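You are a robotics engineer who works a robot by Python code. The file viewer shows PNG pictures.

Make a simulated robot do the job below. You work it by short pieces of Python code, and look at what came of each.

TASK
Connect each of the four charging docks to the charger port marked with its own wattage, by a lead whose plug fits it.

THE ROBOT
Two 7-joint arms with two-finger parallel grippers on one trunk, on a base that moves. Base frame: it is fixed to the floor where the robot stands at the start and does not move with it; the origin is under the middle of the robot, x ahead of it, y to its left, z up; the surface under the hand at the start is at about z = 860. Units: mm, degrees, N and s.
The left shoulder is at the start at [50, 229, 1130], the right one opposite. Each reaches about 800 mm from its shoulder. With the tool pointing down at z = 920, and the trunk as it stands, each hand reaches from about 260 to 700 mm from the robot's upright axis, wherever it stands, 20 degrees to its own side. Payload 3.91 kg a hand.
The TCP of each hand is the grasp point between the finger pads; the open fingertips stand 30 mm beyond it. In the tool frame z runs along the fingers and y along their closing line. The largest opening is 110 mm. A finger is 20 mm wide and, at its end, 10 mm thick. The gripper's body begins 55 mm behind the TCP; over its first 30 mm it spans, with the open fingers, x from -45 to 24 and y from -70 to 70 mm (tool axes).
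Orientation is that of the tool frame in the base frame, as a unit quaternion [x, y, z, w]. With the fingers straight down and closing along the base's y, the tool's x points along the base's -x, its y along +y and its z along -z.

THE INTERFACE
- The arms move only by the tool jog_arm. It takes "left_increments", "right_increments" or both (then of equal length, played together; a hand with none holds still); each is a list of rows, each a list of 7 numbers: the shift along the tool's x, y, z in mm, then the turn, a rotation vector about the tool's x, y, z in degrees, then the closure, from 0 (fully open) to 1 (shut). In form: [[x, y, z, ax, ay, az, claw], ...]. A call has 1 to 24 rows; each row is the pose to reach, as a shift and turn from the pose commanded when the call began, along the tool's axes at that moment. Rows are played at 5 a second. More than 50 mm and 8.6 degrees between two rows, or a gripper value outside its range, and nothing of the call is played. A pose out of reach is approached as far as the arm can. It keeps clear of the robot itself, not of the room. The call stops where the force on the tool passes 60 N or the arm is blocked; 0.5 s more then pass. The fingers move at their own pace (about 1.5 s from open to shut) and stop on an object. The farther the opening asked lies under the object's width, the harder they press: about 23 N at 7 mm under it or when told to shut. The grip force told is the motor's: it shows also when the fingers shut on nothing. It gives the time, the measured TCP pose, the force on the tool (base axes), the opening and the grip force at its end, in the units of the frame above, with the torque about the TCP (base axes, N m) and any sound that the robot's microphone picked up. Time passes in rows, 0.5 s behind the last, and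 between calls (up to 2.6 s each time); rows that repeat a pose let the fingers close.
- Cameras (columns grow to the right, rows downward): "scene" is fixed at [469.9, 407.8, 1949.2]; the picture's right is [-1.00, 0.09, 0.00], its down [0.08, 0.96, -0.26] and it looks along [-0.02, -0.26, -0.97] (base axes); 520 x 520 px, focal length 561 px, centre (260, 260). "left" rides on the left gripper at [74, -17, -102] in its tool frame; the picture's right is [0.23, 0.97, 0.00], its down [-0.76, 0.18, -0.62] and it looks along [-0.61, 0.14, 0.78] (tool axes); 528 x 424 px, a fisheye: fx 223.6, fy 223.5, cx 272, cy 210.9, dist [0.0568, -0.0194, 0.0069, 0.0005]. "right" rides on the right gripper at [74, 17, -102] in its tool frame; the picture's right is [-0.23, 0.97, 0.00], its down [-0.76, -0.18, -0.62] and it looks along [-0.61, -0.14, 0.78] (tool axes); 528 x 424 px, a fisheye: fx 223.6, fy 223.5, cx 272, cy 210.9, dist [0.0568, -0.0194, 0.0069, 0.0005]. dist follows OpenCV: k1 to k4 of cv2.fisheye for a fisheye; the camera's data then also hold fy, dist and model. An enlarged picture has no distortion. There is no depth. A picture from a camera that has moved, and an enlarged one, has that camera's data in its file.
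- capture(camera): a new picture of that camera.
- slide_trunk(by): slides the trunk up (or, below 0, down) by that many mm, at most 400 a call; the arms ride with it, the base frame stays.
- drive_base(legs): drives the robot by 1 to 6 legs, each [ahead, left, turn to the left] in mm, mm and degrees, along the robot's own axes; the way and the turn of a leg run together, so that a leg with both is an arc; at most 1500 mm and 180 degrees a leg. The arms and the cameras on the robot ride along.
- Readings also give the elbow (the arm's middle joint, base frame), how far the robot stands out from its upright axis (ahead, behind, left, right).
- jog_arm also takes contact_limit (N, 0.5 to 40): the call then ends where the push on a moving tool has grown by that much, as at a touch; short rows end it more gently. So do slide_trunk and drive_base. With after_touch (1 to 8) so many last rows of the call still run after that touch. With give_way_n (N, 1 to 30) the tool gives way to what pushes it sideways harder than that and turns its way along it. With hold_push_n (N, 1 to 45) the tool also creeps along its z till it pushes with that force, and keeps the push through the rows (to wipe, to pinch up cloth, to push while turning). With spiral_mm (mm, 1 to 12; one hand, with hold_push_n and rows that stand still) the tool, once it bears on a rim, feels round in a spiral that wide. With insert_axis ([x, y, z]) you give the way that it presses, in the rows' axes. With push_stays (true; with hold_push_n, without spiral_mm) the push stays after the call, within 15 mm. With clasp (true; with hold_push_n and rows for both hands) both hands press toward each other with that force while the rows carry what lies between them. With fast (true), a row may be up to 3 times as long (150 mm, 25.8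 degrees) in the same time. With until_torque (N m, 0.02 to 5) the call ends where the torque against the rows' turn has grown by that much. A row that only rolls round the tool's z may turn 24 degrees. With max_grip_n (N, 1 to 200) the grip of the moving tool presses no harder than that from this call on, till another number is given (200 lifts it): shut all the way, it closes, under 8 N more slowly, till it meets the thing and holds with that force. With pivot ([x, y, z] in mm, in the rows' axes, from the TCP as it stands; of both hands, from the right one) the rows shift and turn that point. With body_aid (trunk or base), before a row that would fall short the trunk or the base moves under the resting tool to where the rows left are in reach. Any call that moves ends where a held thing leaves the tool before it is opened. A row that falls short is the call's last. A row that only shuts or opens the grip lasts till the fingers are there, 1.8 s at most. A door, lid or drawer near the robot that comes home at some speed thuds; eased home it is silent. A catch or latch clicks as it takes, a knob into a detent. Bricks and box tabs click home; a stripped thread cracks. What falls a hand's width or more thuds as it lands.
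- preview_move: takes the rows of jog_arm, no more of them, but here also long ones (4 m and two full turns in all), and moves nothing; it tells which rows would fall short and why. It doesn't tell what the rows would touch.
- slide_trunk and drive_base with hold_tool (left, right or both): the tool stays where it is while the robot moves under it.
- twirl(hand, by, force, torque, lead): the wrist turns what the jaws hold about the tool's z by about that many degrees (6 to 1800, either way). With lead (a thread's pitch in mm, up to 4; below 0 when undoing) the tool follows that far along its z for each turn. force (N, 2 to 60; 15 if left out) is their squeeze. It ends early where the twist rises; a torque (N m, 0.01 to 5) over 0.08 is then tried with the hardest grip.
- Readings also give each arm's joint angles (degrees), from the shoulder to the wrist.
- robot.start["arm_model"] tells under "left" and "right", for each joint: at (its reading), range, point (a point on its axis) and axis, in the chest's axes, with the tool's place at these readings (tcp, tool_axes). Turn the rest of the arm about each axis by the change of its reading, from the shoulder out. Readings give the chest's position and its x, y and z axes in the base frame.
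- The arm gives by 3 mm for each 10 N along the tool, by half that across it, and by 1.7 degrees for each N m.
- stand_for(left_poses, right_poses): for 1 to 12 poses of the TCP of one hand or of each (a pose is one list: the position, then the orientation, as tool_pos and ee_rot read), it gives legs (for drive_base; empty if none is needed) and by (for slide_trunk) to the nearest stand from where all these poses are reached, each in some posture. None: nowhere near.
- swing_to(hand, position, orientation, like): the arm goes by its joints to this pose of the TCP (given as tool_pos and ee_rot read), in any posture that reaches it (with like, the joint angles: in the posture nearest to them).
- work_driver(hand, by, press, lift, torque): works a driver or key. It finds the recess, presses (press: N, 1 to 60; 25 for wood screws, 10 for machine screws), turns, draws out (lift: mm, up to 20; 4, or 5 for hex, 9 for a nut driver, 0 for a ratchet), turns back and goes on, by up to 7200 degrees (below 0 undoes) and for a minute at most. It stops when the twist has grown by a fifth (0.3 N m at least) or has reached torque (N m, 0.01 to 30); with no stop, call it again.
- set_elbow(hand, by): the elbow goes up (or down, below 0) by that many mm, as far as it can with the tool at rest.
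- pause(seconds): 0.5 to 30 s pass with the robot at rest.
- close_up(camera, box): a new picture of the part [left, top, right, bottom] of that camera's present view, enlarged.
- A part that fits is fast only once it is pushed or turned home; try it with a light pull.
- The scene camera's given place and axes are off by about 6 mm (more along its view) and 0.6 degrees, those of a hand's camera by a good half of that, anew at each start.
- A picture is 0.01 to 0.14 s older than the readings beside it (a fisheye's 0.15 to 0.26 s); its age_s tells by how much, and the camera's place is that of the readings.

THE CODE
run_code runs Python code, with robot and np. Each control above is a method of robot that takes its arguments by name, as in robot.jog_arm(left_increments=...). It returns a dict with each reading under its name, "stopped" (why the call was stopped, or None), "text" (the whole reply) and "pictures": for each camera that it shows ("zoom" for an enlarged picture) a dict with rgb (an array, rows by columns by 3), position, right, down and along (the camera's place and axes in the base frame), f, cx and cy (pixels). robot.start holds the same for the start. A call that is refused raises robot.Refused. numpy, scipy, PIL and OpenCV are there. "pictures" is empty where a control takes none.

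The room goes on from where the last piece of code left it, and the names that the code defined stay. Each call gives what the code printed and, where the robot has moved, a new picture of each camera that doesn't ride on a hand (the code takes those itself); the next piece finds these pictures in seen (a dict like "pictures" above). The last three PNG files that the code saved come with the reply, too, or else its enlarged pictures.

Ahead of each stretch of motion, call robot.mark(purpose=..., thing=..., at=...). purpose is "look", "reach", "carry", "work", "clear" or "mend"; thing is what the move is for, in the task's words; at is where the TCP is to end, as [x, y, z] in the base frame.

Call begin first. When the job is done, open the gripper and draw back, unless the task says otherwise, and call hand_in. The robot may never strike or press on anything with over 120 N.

Request:
begin()

```text
The code runs in /workdir/runs/start0.
time: 0.0
left_tool_pos: [347.4, 228.9, 1178.6]
left_ee_rot: [-0.001, 1.0, -0.001, 0.003]
left_ft_force: [-0.3, -0.6, -0.6]
left_wrist_torque: [-0.01, 0.01, 0.0]
left_opening: 109.9
left_grip_force: 0.1
left_joint angles: [-16.1, 136.2, 44.4, 110.4, 137.9, -90.4, 45.6]
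left_elbow: [127.4, 431.7, 1350.5]
right_tool_pos: [407.1, -84.6, 1174.1]
right_ee_rot: [0.0, 1.0, 0.0, 0.0]
right_ft_force: [-0.1, 0.4, -0.1]
right_wrist_torque: [-0.02, 0.0, 0.03]
right_opening: 110.1
right_grip_force: 0.0
right_joint angles: [112.0, 25.2, -75.1, 92.4, -67.5, 112.3, -105.6]
right_elbow: [315.0, -342.9, 1244.2]
trunk travel left (down, up): [-350.0, 153.0]
robot x, y, heading: [-0.3, 1.7, -0.2]
stands out: [453.0, 295.0, 507.0, 410.0]
chest position: [-0.8, 0.1, 1130.4]
chest axes: [[1.0, 0.0, 0.0], [0.0, 1.0, 0.0], [0.0, 0.0, 1.0]]
at 0 s; pictures: scene
```

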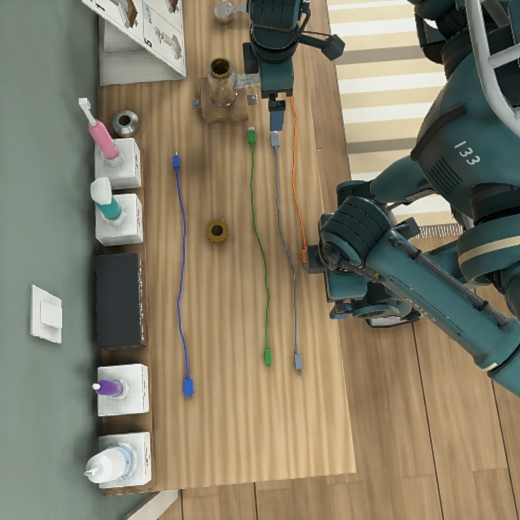

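```python
from PIL import Image
import json
def save(p,name,scale=1):
    im=Image.fromarray(p['rgb'])
    if scale!=1: im=im.resize((int(im.width*scale),int(im.height*scale)),Image.LANCZOS)
    im.save(name)
print(robot.start.keys())
S=robot.start['pictures']['scene']
print({k:v for k,v in S.items() if k!='rgb'})
r=robot.capture(camera='left'); L0=r['pictures']['left']; save(L0,'l.png',2)
r=robot.capture(camera='right'); R0=r['pictures']['right']; save(R0,'r.png',2)
save(S,'s.png',2)
print({k:v for k,v in L0.items() if k!='rgb'})
print(robot.start['arm_model'])
```

```text
dict_keys(['stopped', 'text', 'time', 'left_tool_pos', 'left_ee_rot', 'left_ft_force', 'left_wrist_torque', 'left_opening', 'left_grip_force', 'left_joint angles', 'left_elbow', 'right_tool_pos', 'right_ee_rot', 'right_ft_force', 'right_wrist_torque', 'right_opening', 'right_grip_force', 'right_joint angles', 'right_elbow', 'trunk travel left (down, up)', 'robot x, y, heading', 'stands out', 'chest position', 'chest axes', 'pictures', 'arm_model'])
{'position': array([ 469.9,  407.8, 1949.2]), 'right': array([-0.9963,  0.0865,  0.    ]), 'down': array([ 0.0836,  0.9622, -0.259 ]), 'along': array([-0.0224, -0.2581, -0.9659]), 'f': 561.0, 'cx': 260.0, 'cy': 260.0, 'age_s': 0.055}
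{'position': array([ 274.3,  212.5, 1279.2]), 'right': array([-0.2285,  0.9735, -0.0021]), 'down': array([0.7599, 0.1797, 0.6247]), 'along': array([ 0.6086,  0.1411, -0.7808]), 'f': 223.6, 'cx': 272.0, 'cy': 210.9, 'fy': 223.5, 'dist': array([ 0.0568, -0.0194,  0.0069,  0.0005]), 'model': 'fisheye', 'age_s': 0.21}
{'left': {'at': [-16.06, 136.22, 44.36, 110.38, 137.93, -90.35, 45.62], 'range': [[-66.0, 170.0], [-23.0, 147.0], [-147.0, 147.0], [2.0, 144.0], [-164.0, 164.0], [-115.0, 115.0], [-172.0, 172.0]], 'point': [[50.0, 164.6, 0.0], [50.0, 229.0, 0.0], [68.6, 293.4, 64.5], [128.3, 433.4, 220.4], [205.0, 374.3, 236.1], [347.8, 228.6, 237.9], [348.0, 228.6, 182.9]], 'axis': [[0.0, -1.0, 0.0], [0.961, 0.0, -0.2766], [-0.1997, -0.6919, -0.6938], [0.535, 0.5162, -0.6688], [-0.7, 0.7141, -0.0088], [-0.7141, -0.7001, -0.0016], [-0.0031, 0.0008, 1.0]], 'slides': [False, False, False, False, False, False, False], 'tcp': [348.4, 228.5, 47.9], 'tool_axes': [[-1.0, -0.0009, -0.0031], [-0.0009, 1.0, -0.0008], [0.0031, -0.0008, -1.0]]}, 'right': {'at': [111.99, 25.21, -75.06, 92.37, -67.47, 112.27, -105.64], 'range': [[-66.0, 170.0], [-23.0, 147.0], [-147.0, 147.0], [2.0, 144.0], [-164.0, 164.0], [-115.0, 115.0], [-172.0, 172.0]], 'point': [[50.0, -164.6, 0.0], [50.0, -229.0, 0.0], [128.0, -268.6, 31.5], [315.8, -343.6, 112.9], [356.8, -265.8, 156.4], [407.8, -84.0, 233.7], [407.8, -84.0, 178.7]], 'axis': [[0.0, -1.0, 0.0], [0.3745, 0.0, -0.9272], [0.8389, -0.4259, 0.3388], [-0.4637, -0.2333, 0.8547], [0.2501, 0.891, 0.3789], [-0.9628, 0.2703, -0.0001], [0.0001, -0.0001, -1.0]], 'slides': [False, False, False, False, False, False, False], 'tcp': [407.8, -84.1, 43.7], 'tool_axes': [[-1.0, 0.0007, -0.0001], [0.0007, 1.0, -0.0001], [0.0001, -0.0001, -1.0]]}}
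at 0 s; pictures: l.png, r.png, s.png
```

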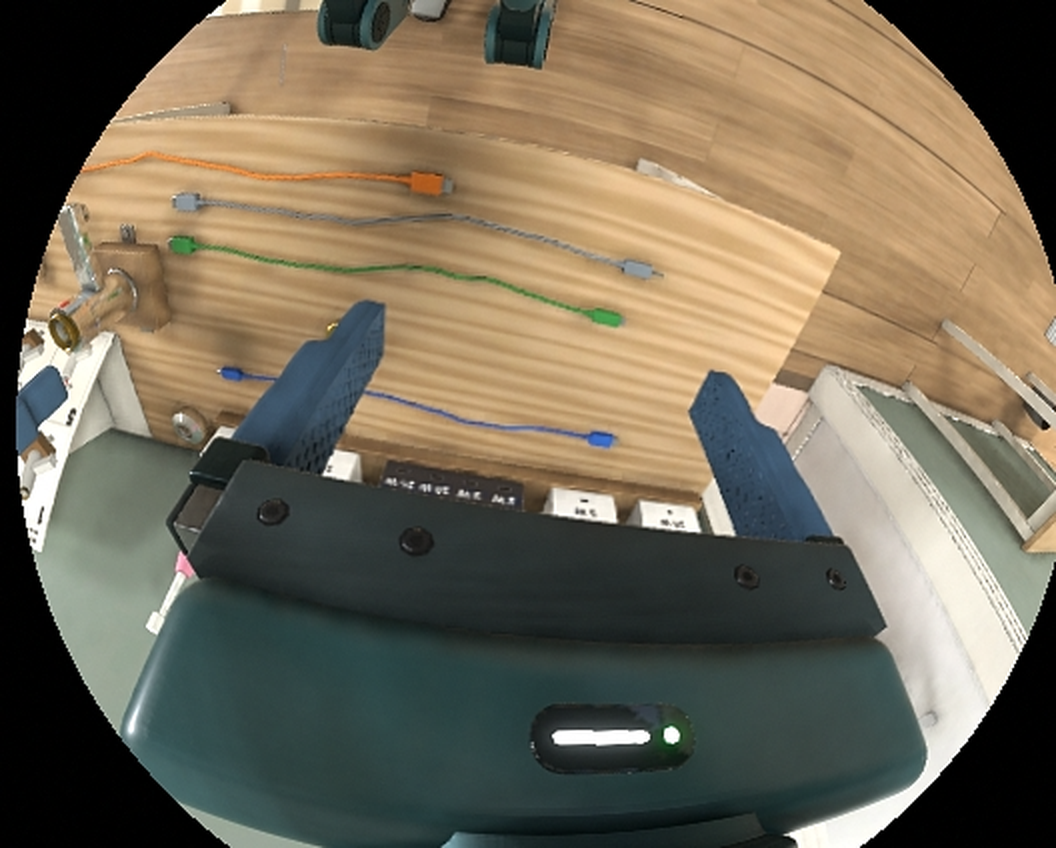

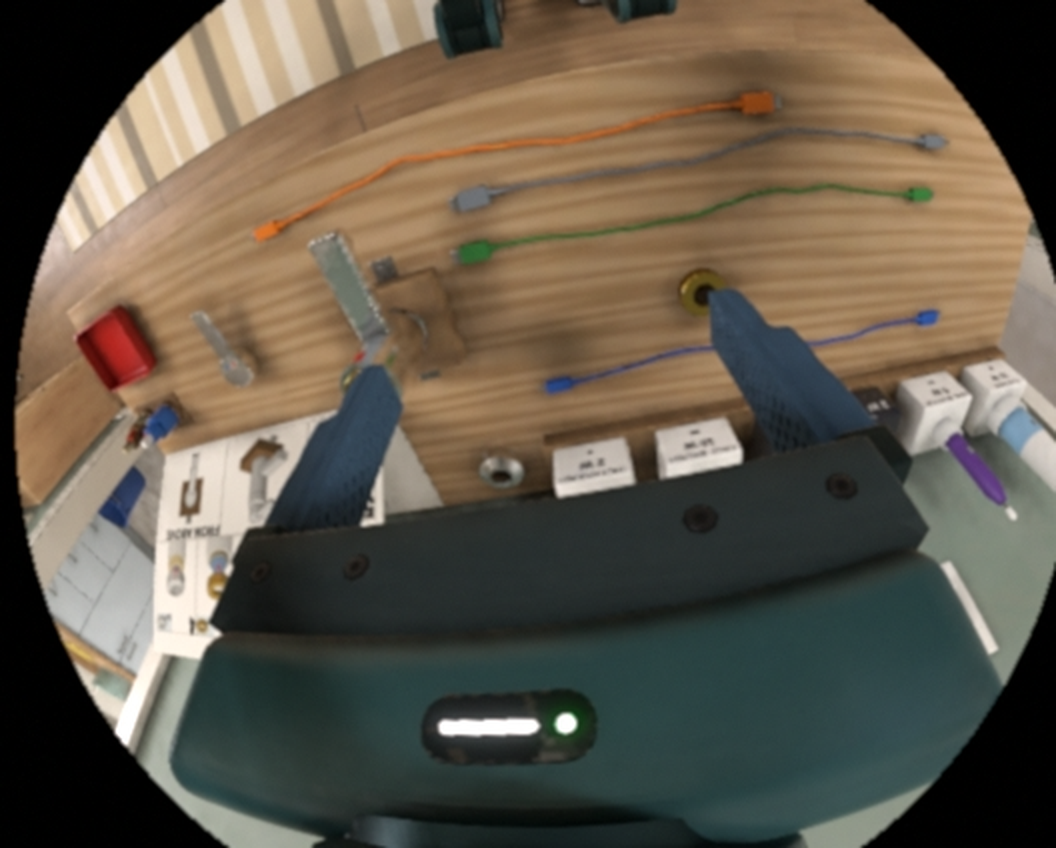

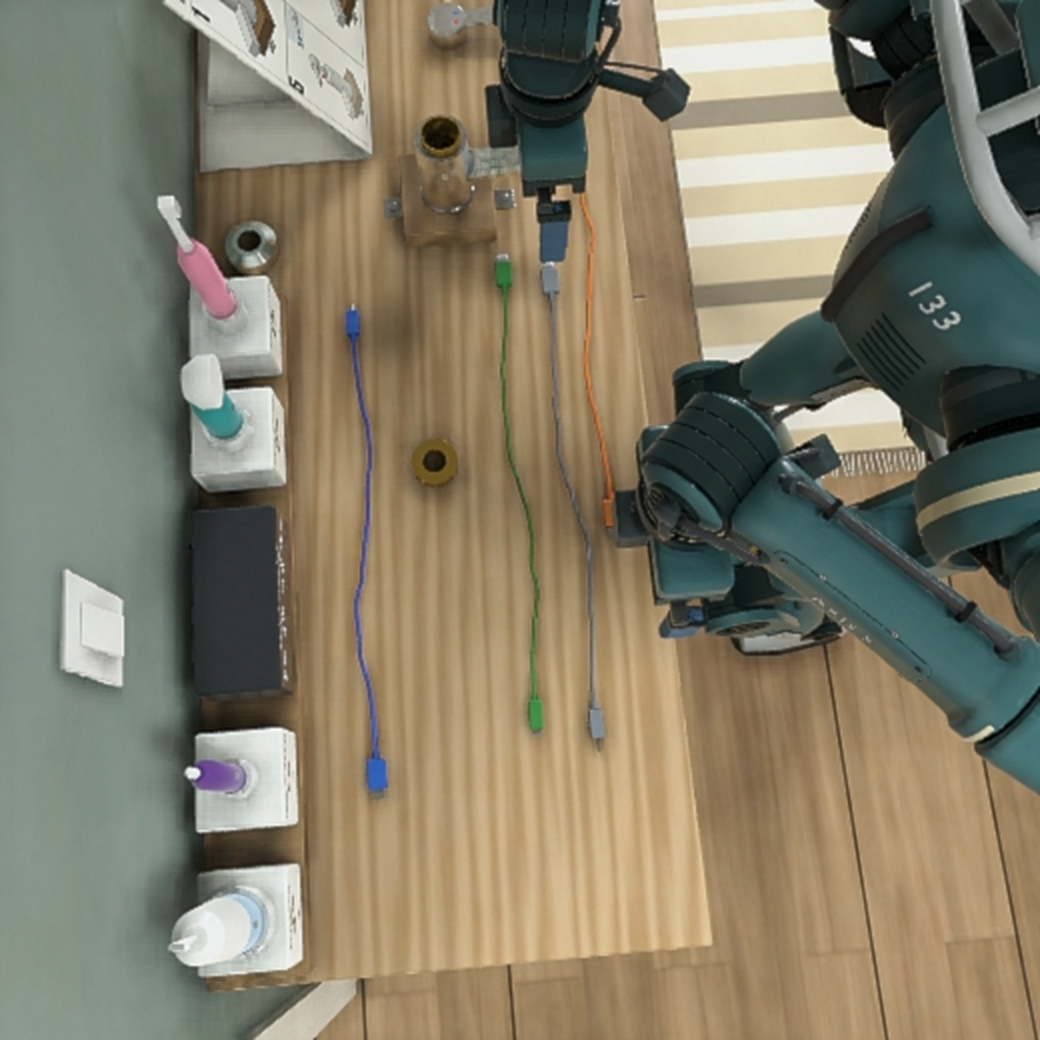

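```python
def cu(cam,box,name=None,flip=False):
    r=robot.close_up(camera=cam,box=box); p=r['pictures']['zoom']
    if name:
        im=Image.fromarray(p['rgb'])
        if flip: im=im.rotate(180)
        im.save(name)
    return p
z1=cu('left',[180,205,270,280],'a.png',True)
z2=cu('left',[265,220,355,290],'b.png',True)
z3=cu('right',[265,185,385,270],'c.png',True)
print({k:v for k,v in z1.items() if k!='rgb'}, z1['rgb'].shape)
```

```text
{'position': array([ 274.3,  212.5, 1279.2]), 'right': array([-0.2285,  0.9735, -0.0021]), 'down': array([0.7599, 0.1797, 0.6247]), 'along': array([ 0.6086,  0.1411, -0.7808]), 'f': 1210.8, 'cx': 538.5, 'cy': 78.2, 'age_s': 0.21} (528, 528, 3)
at 0 s; pictures: a.png, b.png, c.png
```

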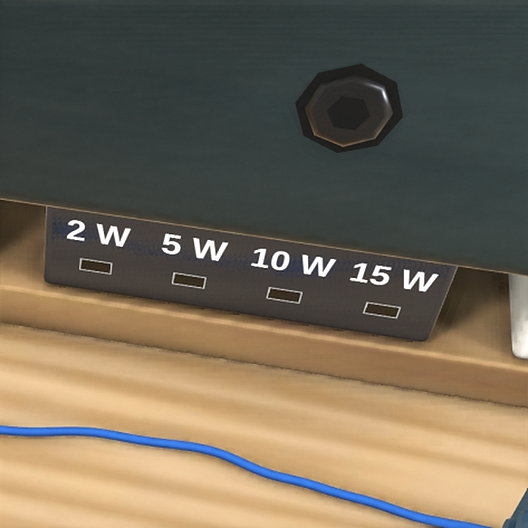

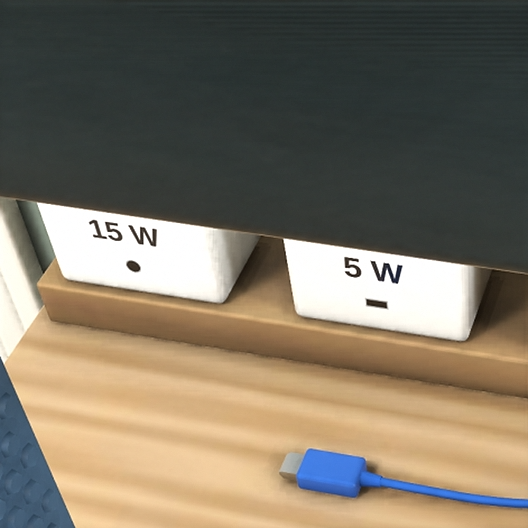

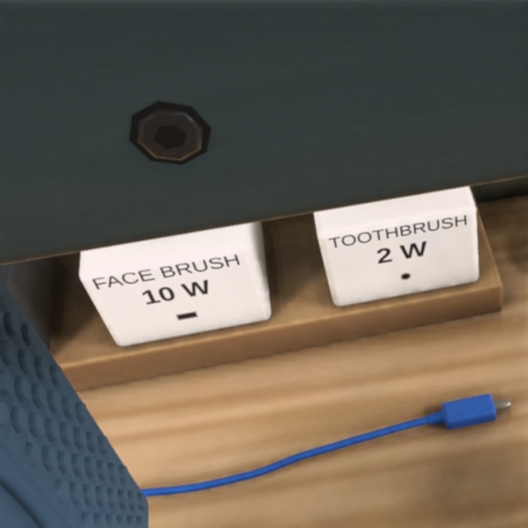

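```python
def grid(ims,name,cols=2,flip=False,size=None):
    ims=[Image.fromarray(i['rgb']) if isinstance(i,dict) else i for i in ims]
    if flip: ims=[i.rotate(180) for i in ims]
    if size: ims=[i.resize((size,int(size*i.height/i.width)),Image.LANCZOS) for i in ims]
    w=max(i.width for i in ims);h=max(i.height for i in ims)
    rows=(len(ims)+cols-1)//cols
    G=Image.new('RGB',(w*cols,h*rows))
    for k,i in enumerate(ims): G.paste(i,((k%cols)*w,(k//cols)*h))
    G.save(name)
def cuc(cam,u,v,h=20): return cu(cam,[u-h,v-h,u+h,v+h])
A=[cuc('left',216,92),cuc('left',321,135),cuc('left',304,159),cuc('left',300,220),cuc('left',93,101),cuc('left',90,122)]
grid(A,'a.png',3,True)
B=[cuc('right',133,116),cuc('right',235,100),cuc('right',236,126),cuc('right',279,193),cuc('right',297,232),cuc('right',347,220)]
grid(B,'b.png',3,True)
C=[cuc('left',293,255),cuc('left',335,260),cuc('left',200,240),cuc('left',250,245),cuc('left',116,187),cuc('left',165,232)]
grid(C,'c.png',3,True)
print([ (p['f'],p['rgb'].shape) for p in A])
```

```text
[(1969.7, (528, 528, 3)), (1969.7, (528, 528, 3)), (1969.7, (528, 528, 3)), (1969.7, (528, 528, 3)), (1130.5, (528, 528, 3)), (1206.2, (528, 528, 3))]
at 0 s; pictures: a.png, b.png, c.png
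```

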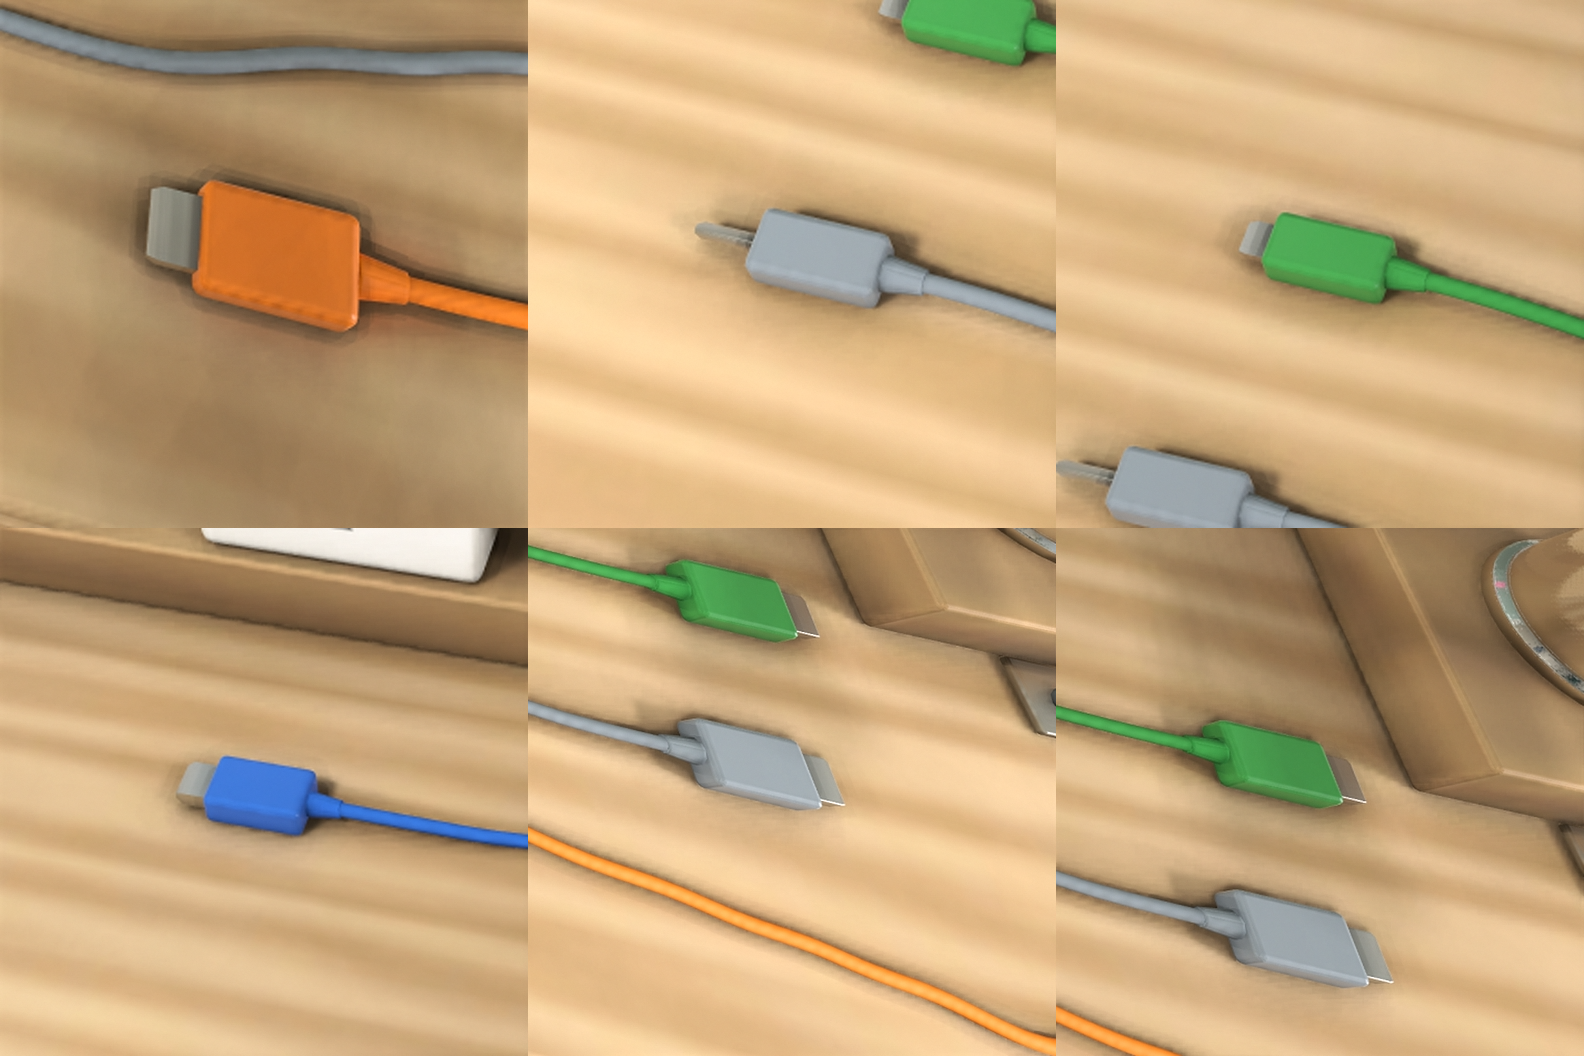

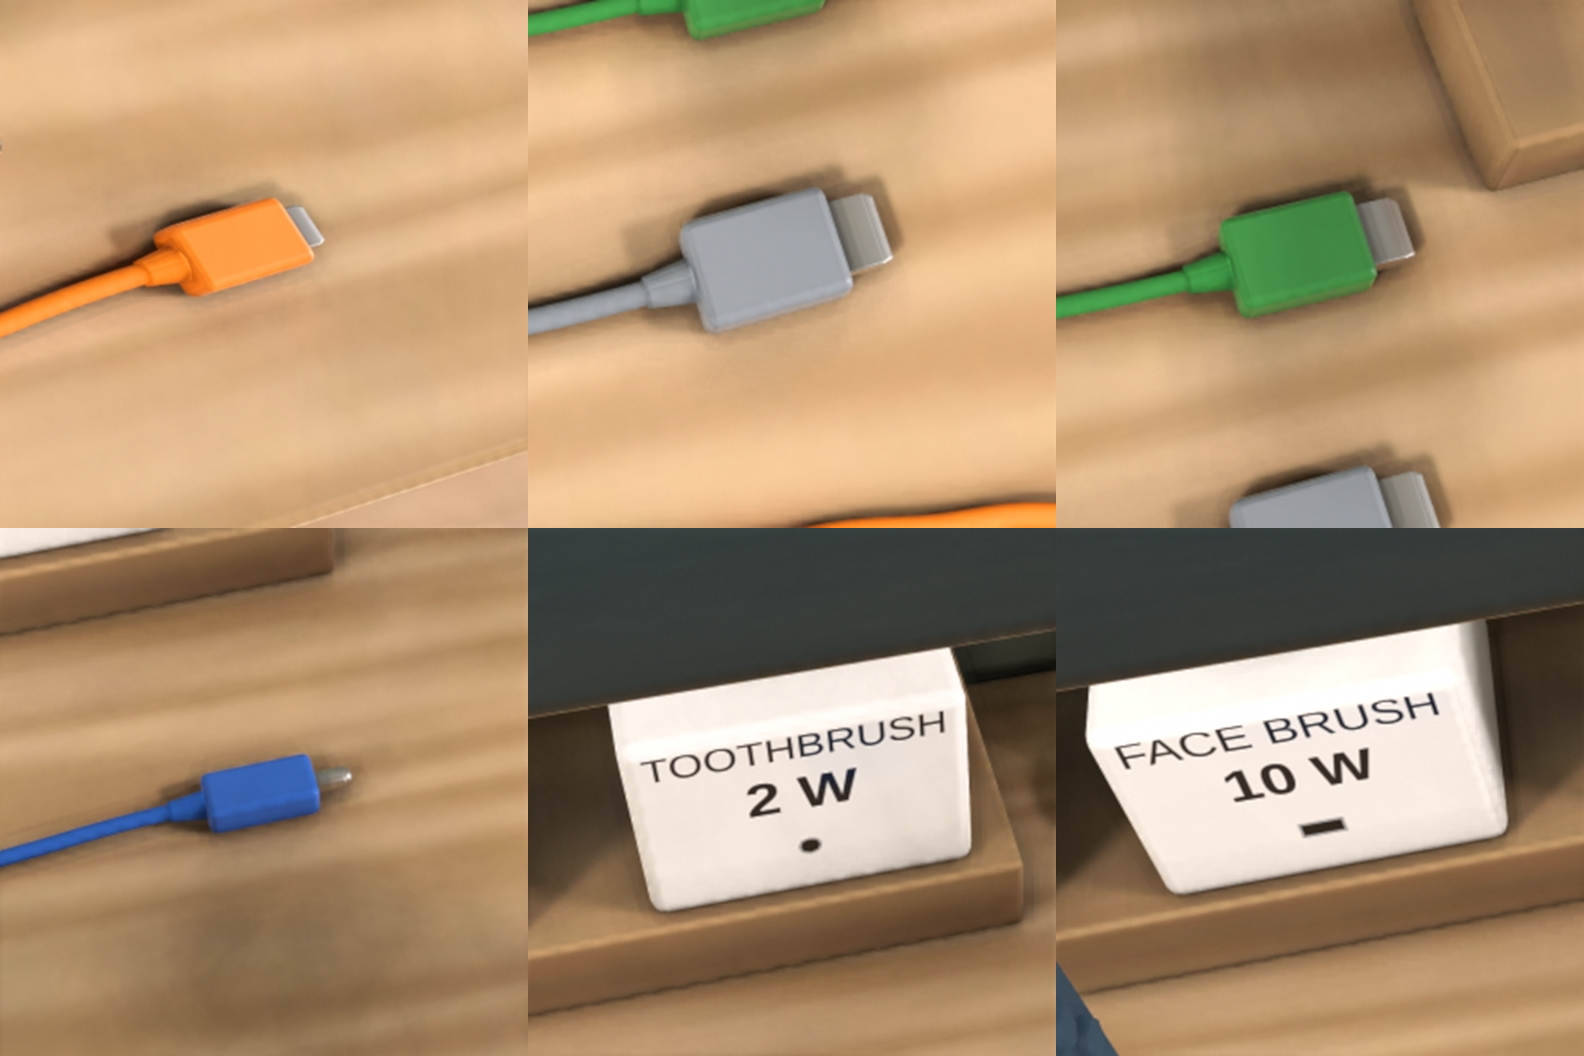

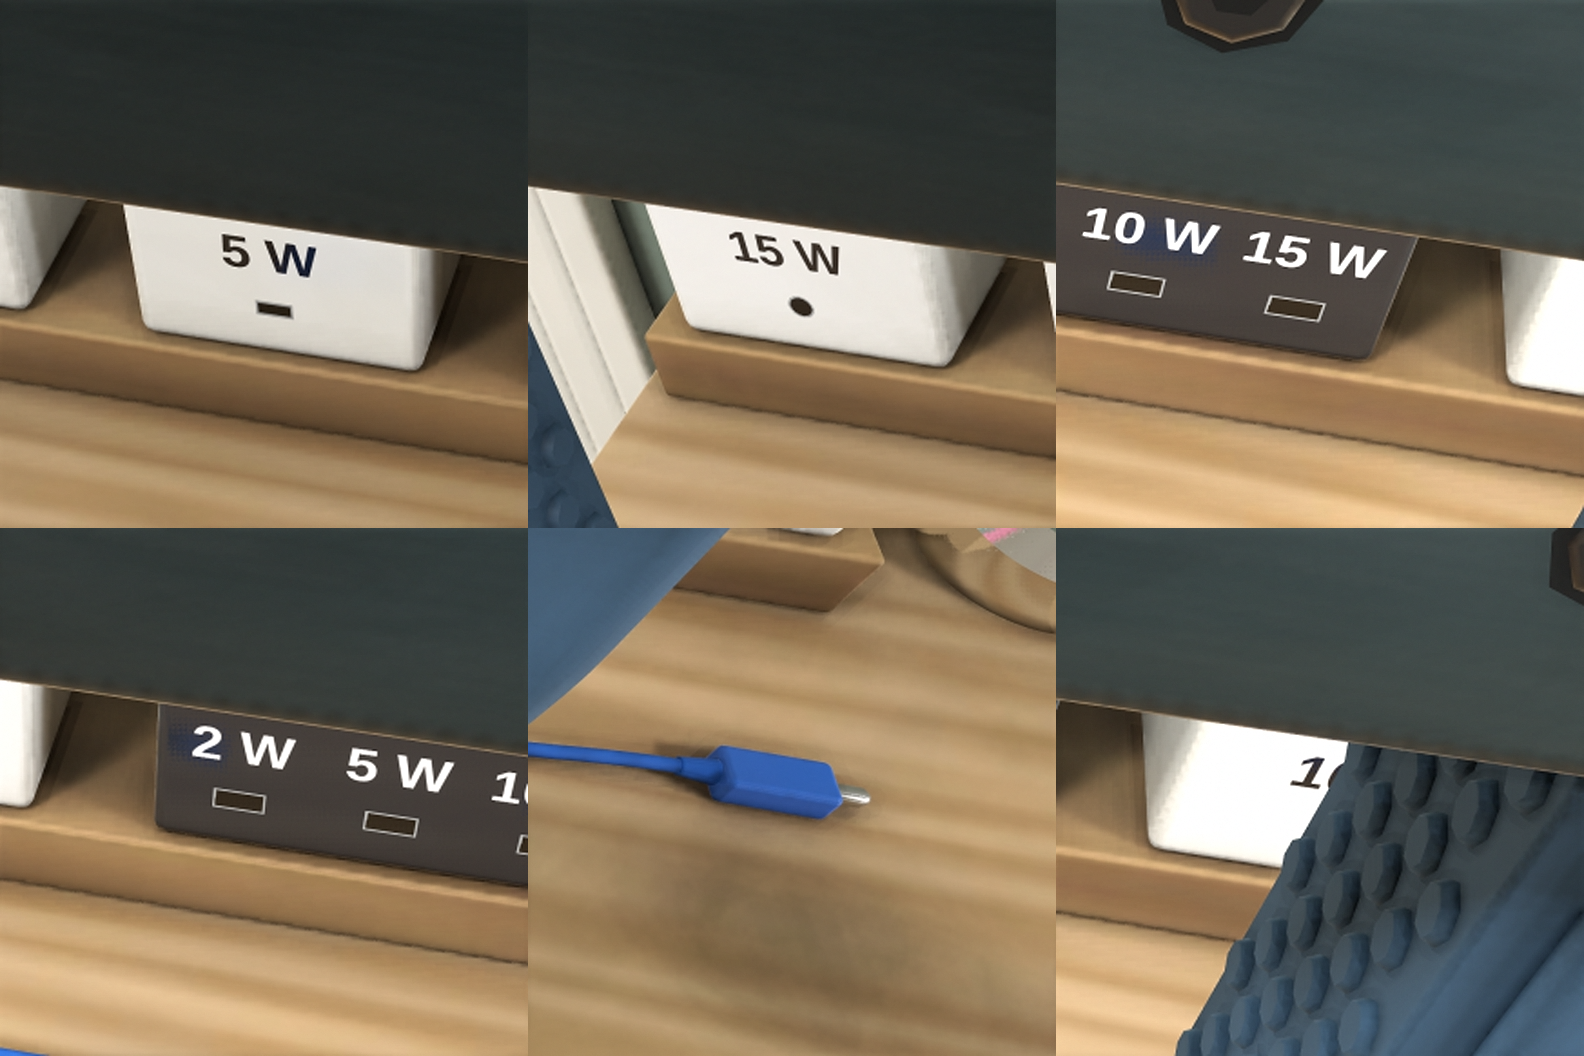

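```python
import cv2
from scipy.spatial.transform import Rotation as Rot
np.set_printoptions(precision=2,suppress=True,linewidth=160)
def ray(p,u,v):
    if p.get('model')=='fisheye':
        K=np.array([[p['f'],0,p['cx']],[0,p['fy'],p['cy']],[0,0,1]])
        xd=(u-p['cx'])/p['f']; yd=(v-p['cy'])/p['fy']; td=np.hypot(xd,yd); k=p['dist']; t=td
        for _ in range(30): t=td/(1+k[0]*t**2+k[1]*t**4+k[2]*t**6+k[3]*t**8)
        s=np.sin(t)/max(td,1e-9); d=np.array([xd*s,yd*s,np.cos(t)])
    else: d=np.array([(u-p['cx'])/p['f'],(v-p['cy'])/p['f'],1])
    d=d[0]*p['right']+d[1]*p['down']+d[2]*p['along']
    return np.array(p['position'],float),d/np.linalg.norm(d)
def proj(p,X):
    X=np.asarray(X,float); D=X-p['position']
    x=D@p['right'];y=D@p['down'];z=D@p['along']
    if p.get('model')=='fisheye':
        r=np.hypot(x,y); t=np.arctan2(r,z); k=p['dist']; td=t*(1+k[0]*t**2+k[1]*t**4+k[2]*t**6+k[3]*t**8)
        return np.stack([p['cx']+p['f']*td*x/r,p['cy']+p['fy']*td*y/r],-1)
    return np.stack([p['cx']+p['f']*x/z,p['cy']+p['f']*y/z],-1)
def onz(p,u,v,z):
    o,d=ray(p,u,v); return o+d*(z-o[2])/d[2]
def onplane(p,u,v,P,n):
    o,d=ray(p,u,v); return o+d*(np.dot(np.array(P)-o,n)/np.dot(d,n))
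def tri(rays):
    A=np.zeros((3,3));b=np.zeros(3)
    for o,d in rays:
        M=np.eye(3)-np.outer(d,d);A+=M;b+=M@o
    X=np.linalg.solve(A,b)
    return X,np.array([np.linalg.norm((np.eye(3)-np.outer(d,d))@(X-o)) for o,d in rays])
def fr(p,u,v):  # pixel in a 180deg flipped tile
    return ray(p,527-(u%528),527-(v%528))
# grey USB tip centre, green USB tip centre, blue barrel tip
print('grey A tip',tri([fr(A[4],838,779),fr(B[1],884,227)]))
print('green A tip',tri([fr(A[5],1358,779),fr(B[2],1406,227)]))
print('blue barrel tip',tri([fr(C[4],870,799),fr(B[3],351,775)]))
for nm,(u,v) in dict(blueB=(352,322),greenA=(503,272),greyA=(549,279),orA=(609,510),blueA=(377,774),greenS=(535,715),greyB=(597,722),ring=(435,462),shelf1=(286,290),shelf2=(310,975),tab1=(710,944),tab2=(632,297)).items():
    print(nm,onz(S,u/2,v/2,865))
```

```text
grey A tip (array([ 392.78, -166.79,  868.44]), array([3.21, 3.21]))
green A tip (array([ 441.94, -180.3 ,  867.41]), array([3.13, 3.13]))
blue barrel tip (array([ 607.82, -136.69,  866.3 ]), array([2.68, 2.68]))
blueB [ 601.89 -111.62  865.  ]
greenA [ 439.14 -155.5   865.  ]
greyA [ 391.16 -143.12  865.  ]
orA [354.94 115.47 865.  ]
blueA [600.6  353.51 865.  ]
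greenS [447.17 311.58 865.  ]
greyB [388.82 323.28 865.  ]
ring [525.4   49.94 865.  ]
shelf1 [ 669.74 -154.47  865.  ]
shelf2 [670.33 525.14 865.  ]
tab1 [307.32 530.27 865.  ]
tab2 [ 305.72 -114.73  865.  ]
at 0 s; pictures: none, as the robot has not moved
```

```python
SZ={}
for nm,(u,v) in dict(blueB=(176,161),greenA=(251,136),greyA=(274,139),orA=(304,255),blueA=(188,387),greenS=(267,357),greyB=(298,361),ring=(217,231),fing=(276,110)).items():
    SZ[nm]=cuc('scene',u,v,24)
grid(list(SZ.values()),'a.png',3)
SD=[cu('scene',[70,90,180,200]),cu('scene',[70,170,180,280]),cu('scene',[70,245,180,355]),cu('scene',[70,345,180,455]),cu('scene',[70,400,180,510]),cu('scene',[170,30,280,140])]
grid(SD,'b.png',3)
print([p['rgb'].shape for p in SD],[p['f'] for p in SZ.values()])
```

```text
[(520, 520, 3), (520, 520, 3), (520, 520, 3), (520, 520, 3), (520, 520, 3), (520, 520, 3)] [6078.0, 6078.0, 6078.0, 6078.0, 6078.0, 6078.0, 6078.0, 6078.0, 6078.0]
at 0 s; pictures: a.png, b.png
```

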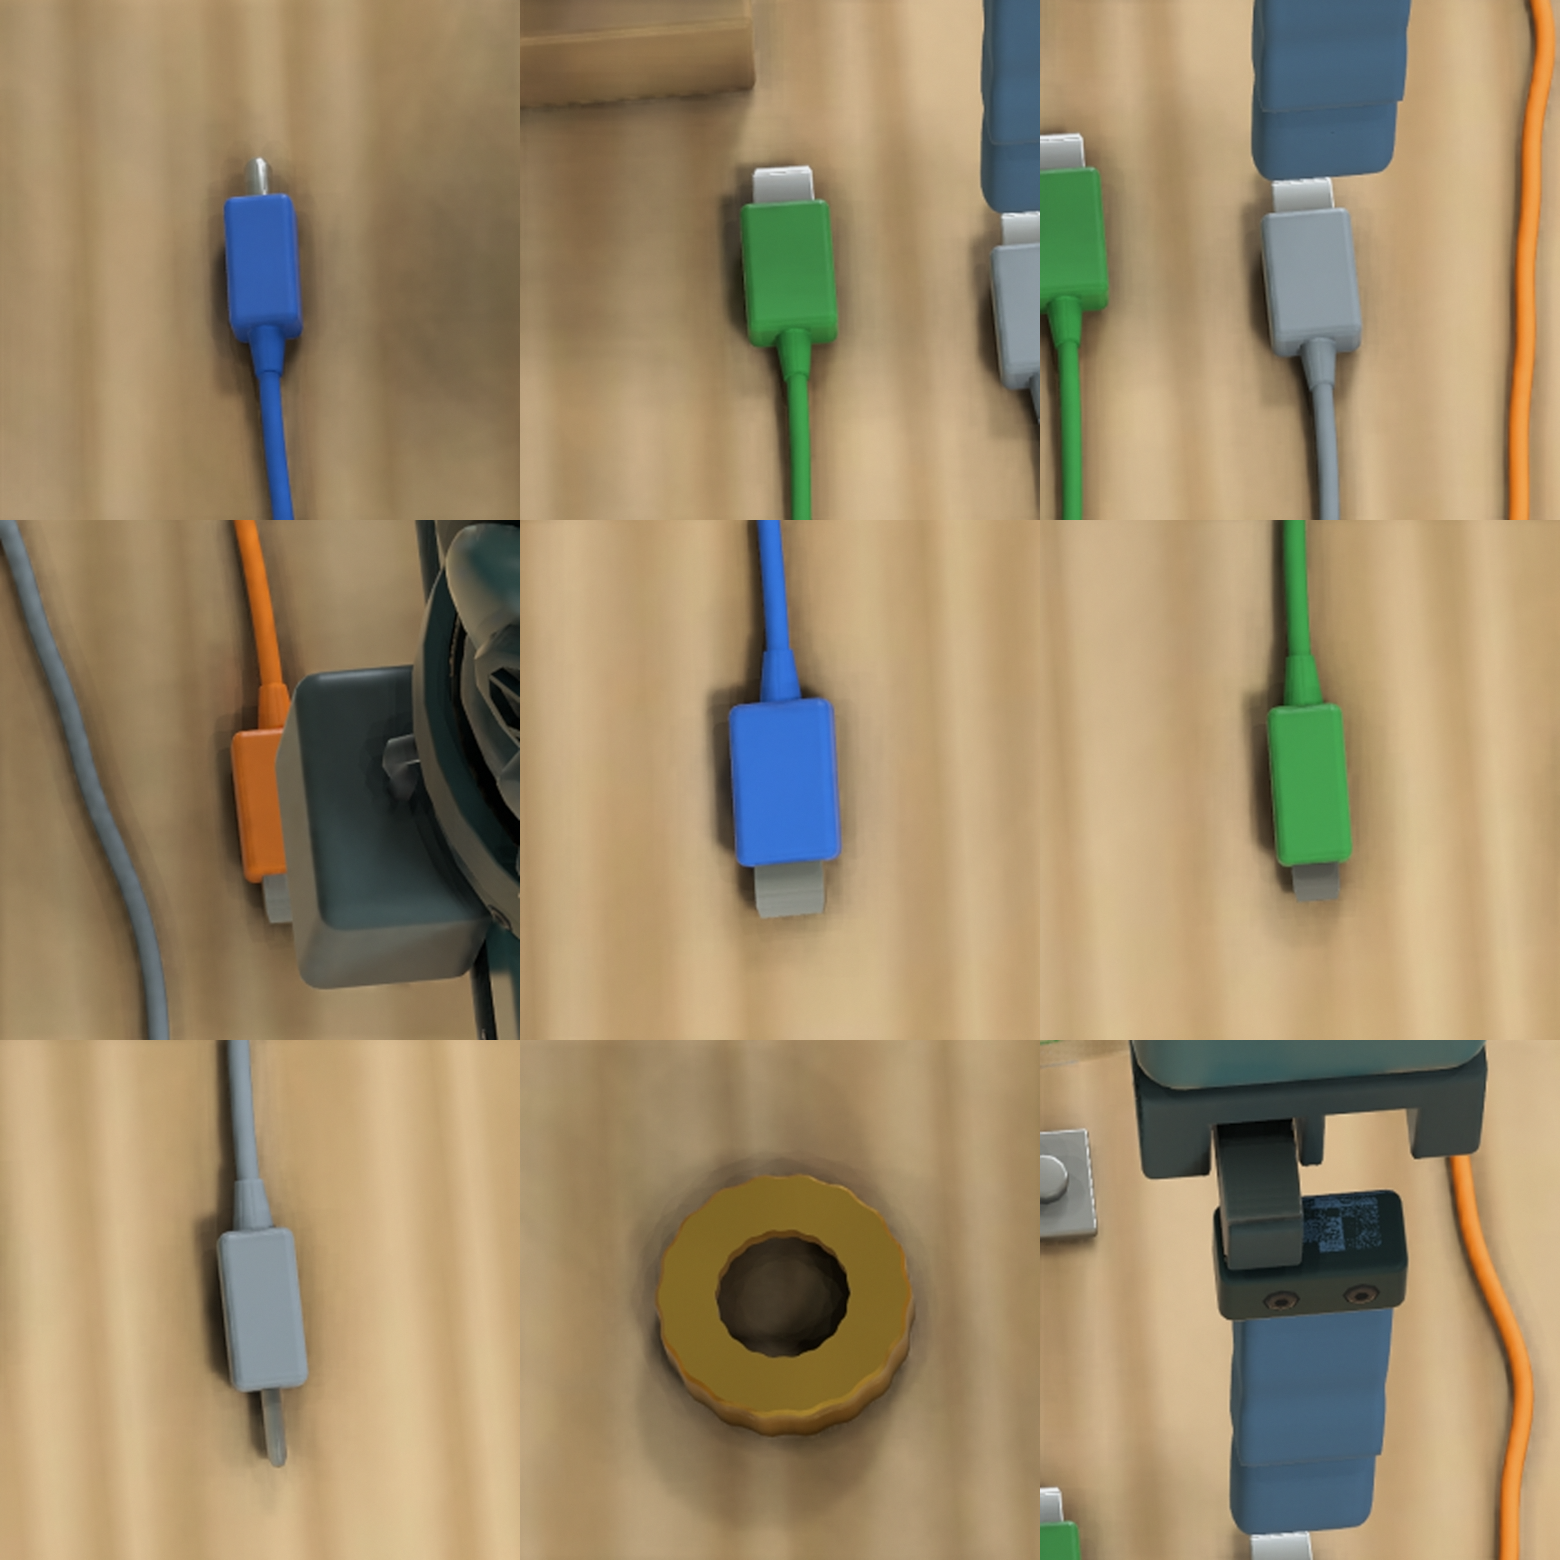

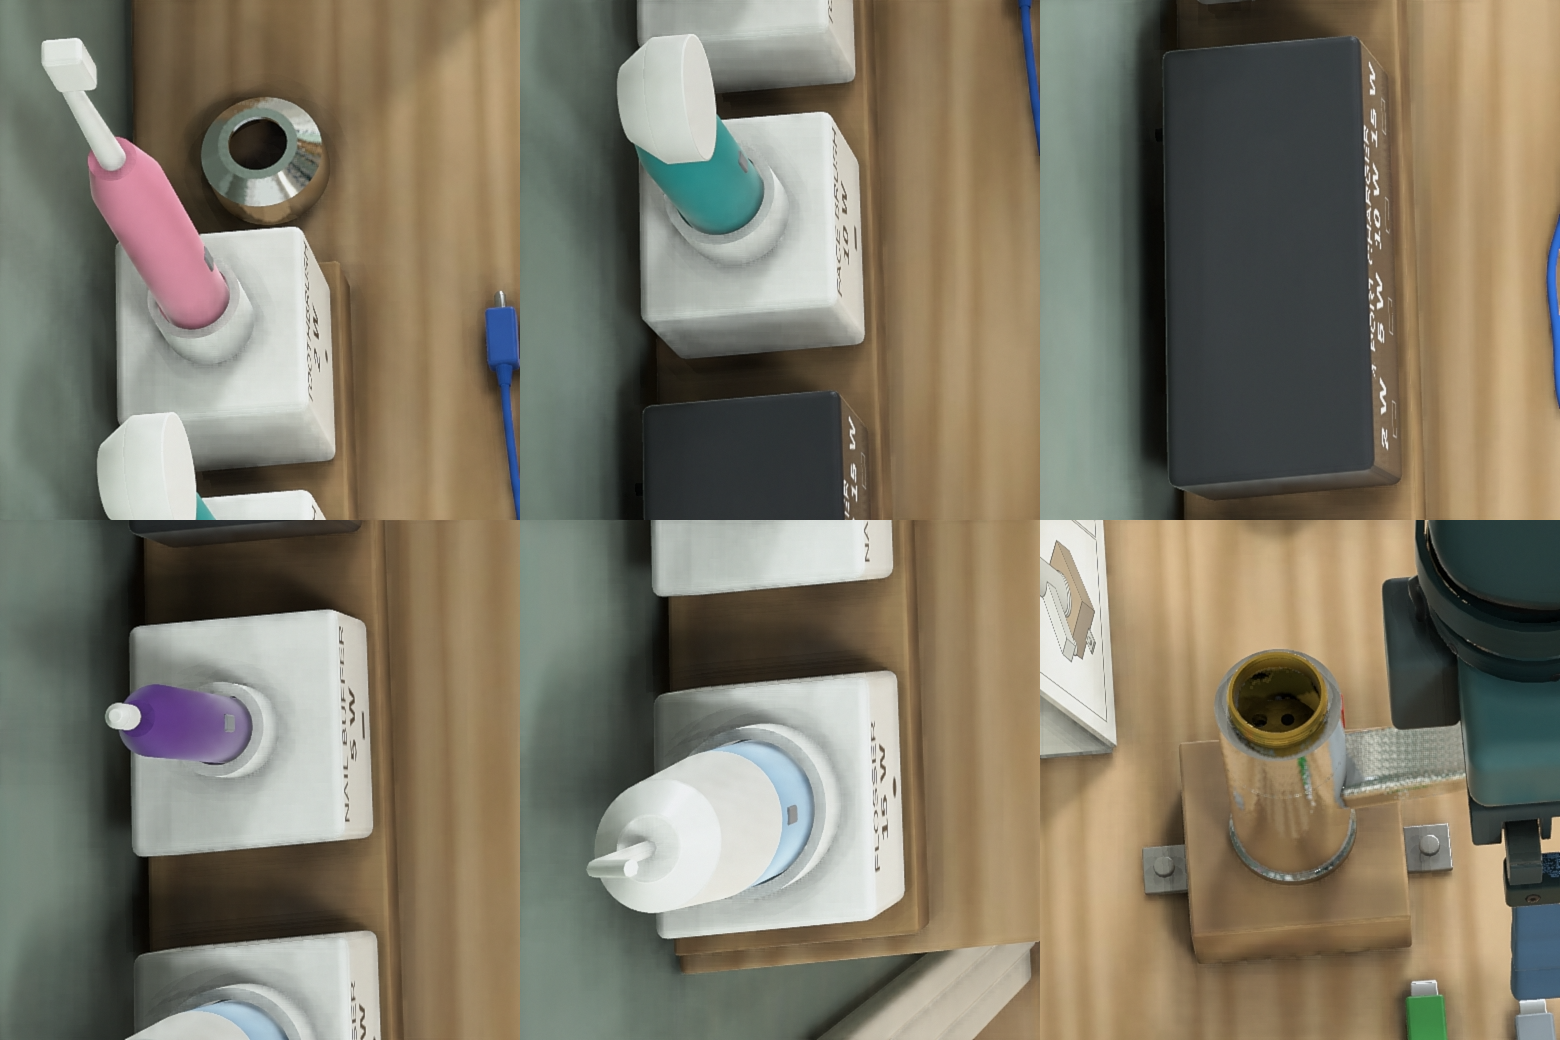

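```python
def sr(p,u,v): return ray(p,u%520,v%520)
print('2W',tri([fr(B[4],810,845),sr(SD[0],326,357)]))
print('10W',tri([fr(B[5],1324,827),sr(SD[1],856,241)]))
print('5W',tri([fr(C[0],274,310),sr(SD[3],363,726)]))
print('15W',tri([fr(C[1],801,307),sr(SD[4],895,788)]))
print('p2',tri([fr(C[3],239,801),sr(SD[2],1393,420)]))
print('p5',tri([fr(C[3],390,824),sr(SD[2],1391,316)]))
print('p10',tri([fr(C[2],1136,284),sr(SD[2],1387,215)]))
print('p15',tri([fr(C[2],1295,309),sr(SD[2],1384,117)]))
def rect(p,O,U,V,w,h,s=10):
    # image centred on O; columns along U, rows along V
    a=(np.arange(int(w*s))-(w*s-1)/2)/s; b=(np.arange(int(h*s))-(h*s-1)/2)/s
    X=np.array(O,float)+a[None,:,None]*np.array(U,float)+b[:,None,None]*np.array(V,float)
    uv=proj(p,X).astype(np.float32)
    return Image.fromarray(cv2.remap(p['rgb'],uv[...,0],uv[...,1],cv2.INTER_CUBIC))
```

```text
2W (array([673.17, -91.24, 905.5 ]), array([2.51, 2.51]))
10W (array([673.03,  27.42, 903.75]), array([1.97, 1.97]))
5W (array([668.64, 353.74, 915.12]), array([1.64, 1.64]))
15W (array([668.  , 470.02, 914.9 ]), array([1.72, 1.72]))
p2 (array([669.49, 254.77, 914.99]), array([1.34, 1.34]))
p5 (array([668.79, 213.95, 916.04]), array([1.37, 1.37]))
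p10 (array([669.18, 173.07, 915.9 ]), array([1.22, 1.22]))
p15 (array([669.19, 132.39, 915.88]), array([0.83, 0.83]))
at 0 s; pictures: none, as the robot has not moved
```

```python
def frp(p,u,v,x): return onplane(p,527-u%528,527-v%528,[x,0,0],[1,0,0])
ims=[]
for p,u,v,x in [(B[4],810,845,673),(B[5],1324,827,673),(C[0],274,310,668.5),(C[1],801,307,668.5),(C[3],239,801,669),(C[2],1295,309,669)]:
    O=frp(p,u,v,x); im=rect(p,O,[0,-1,0],[0,0,-1],24,16,20); ims.append(im)
    g=np.array(im.convert('L')).astype(float)
    bg=np.median(g[:20]); lo=g[150:170,230:250].mean()
    if bg>150:
        m=(g<(bg+lo)/2); m[:40]=0
        ys,xs=np.nonzero(m); print(O,'w',(xs.max()-xs.min()+1)/20,'h',(ys.max()-ys.min()+1)/20,'area',m.sum()/400, 'rowmax',m.sum(1).max()/20,'colmax',m.sum(0).max()/20)
grid(ims,'a.png',3)
ims=[]
def fz(p,u,v,z): return onz(p,527-u%528,527-v%528,z)
for p,u,v in [(B[3],320,779),(C[4],840,796),(A[1],750,239),(A[2],1268,240),(B[0],300,228),(A[0],200,230)]:
    ims.append(rect(p,fz(p,u,v,866),[0,-1,0],[-1,0,0],50,32,10))
grid(ims,'b.png',3)
```

```text
[673.   -93.1  907.98] w 4.9 h 4.75 area 18.34 rowmax 4.9 colmax 4.75
[673.    25.69 905.8 ] w 9.95 h 4.15 area 38.59 rowmax 9.95 colmax 4.1
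[668.5  355.41 914.35] w 9.85 h 4.2 area 38.2375 rowmax 9.85 colmax 4.15
[668.5  472.41 913.37] w 6.95 h 6.8 area 35.485 rowmax 6.9 colmax 6.8
at 0 s; pictures: a.png, b.png
```

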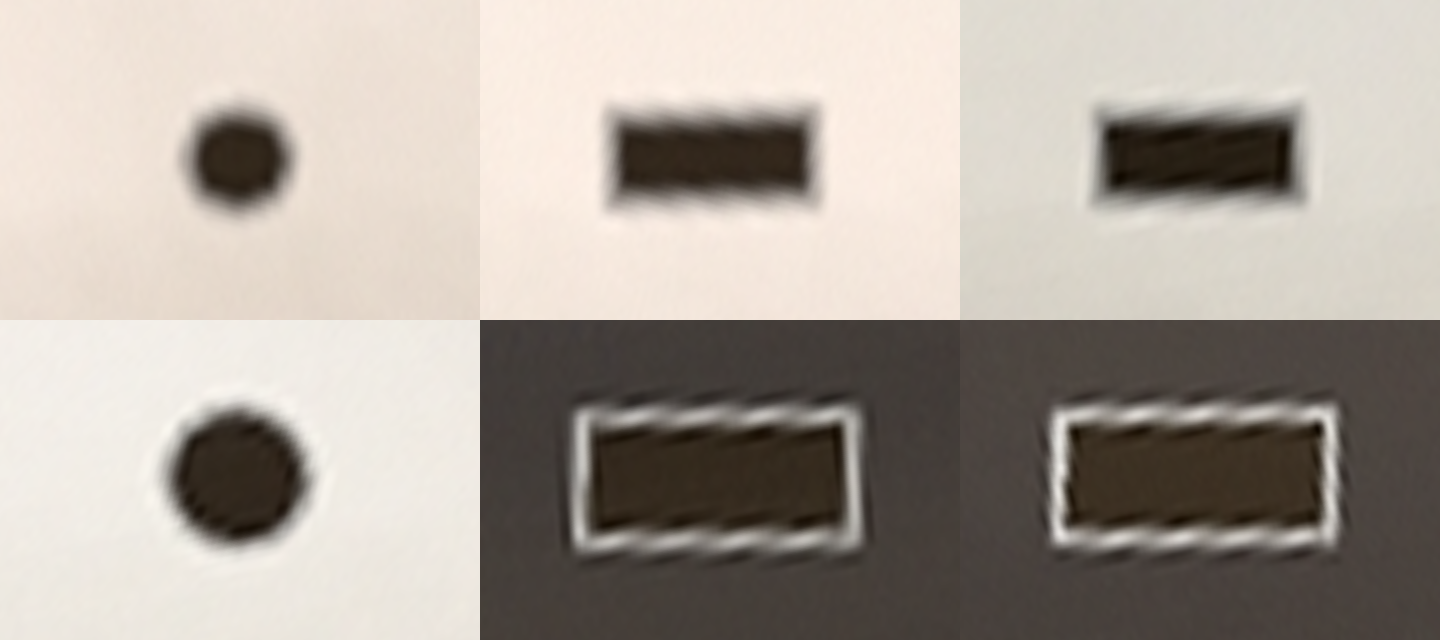

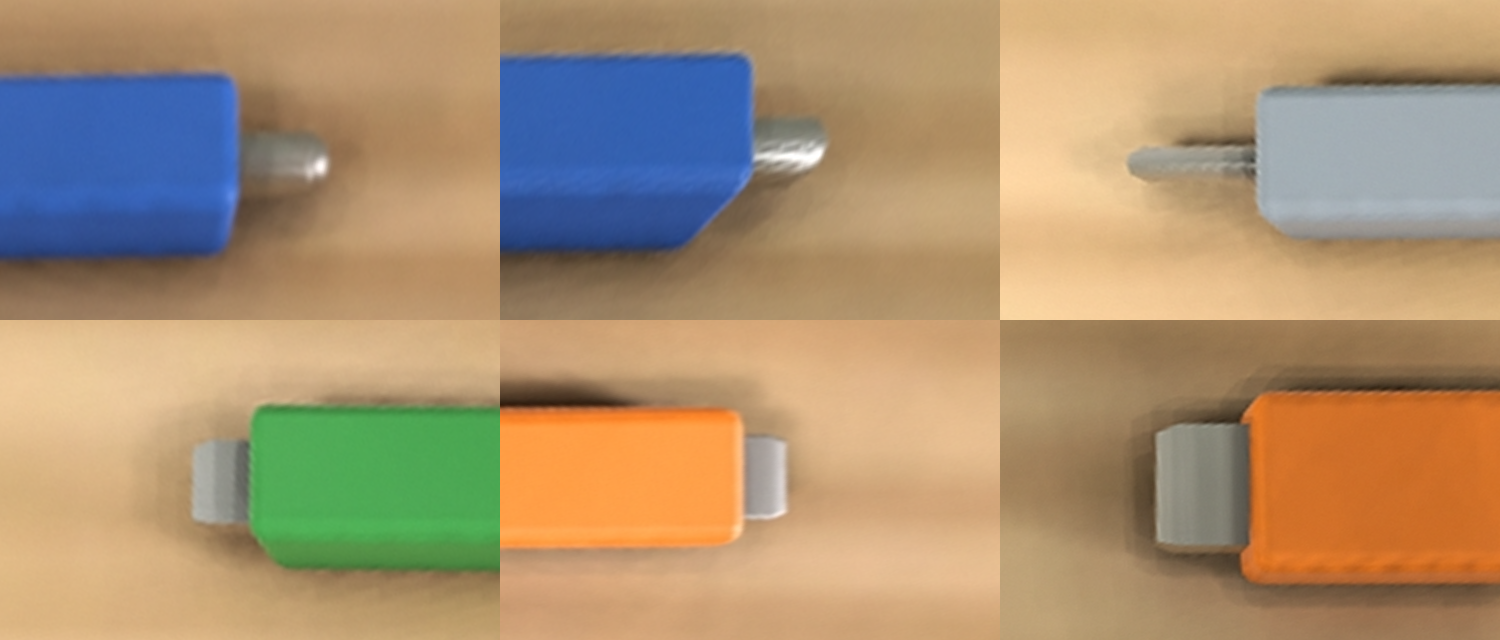

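```python
T1=cu('right',[140,105,250,215]); T2=cu('left',[15,90,105,180]); T3=cuc('right',350,146,25); T4=cuc('left',166,165,20)
grid([T1,T2,T3,T4],'a.png',2)
G1=cu('scene',[225,0,365,140]); G2=cu('scene',[290,190,440,340])
grid([G1,G2],'b.png',2,size=780)
```

```text
at 0 s; pictures: a.png, b.png
```

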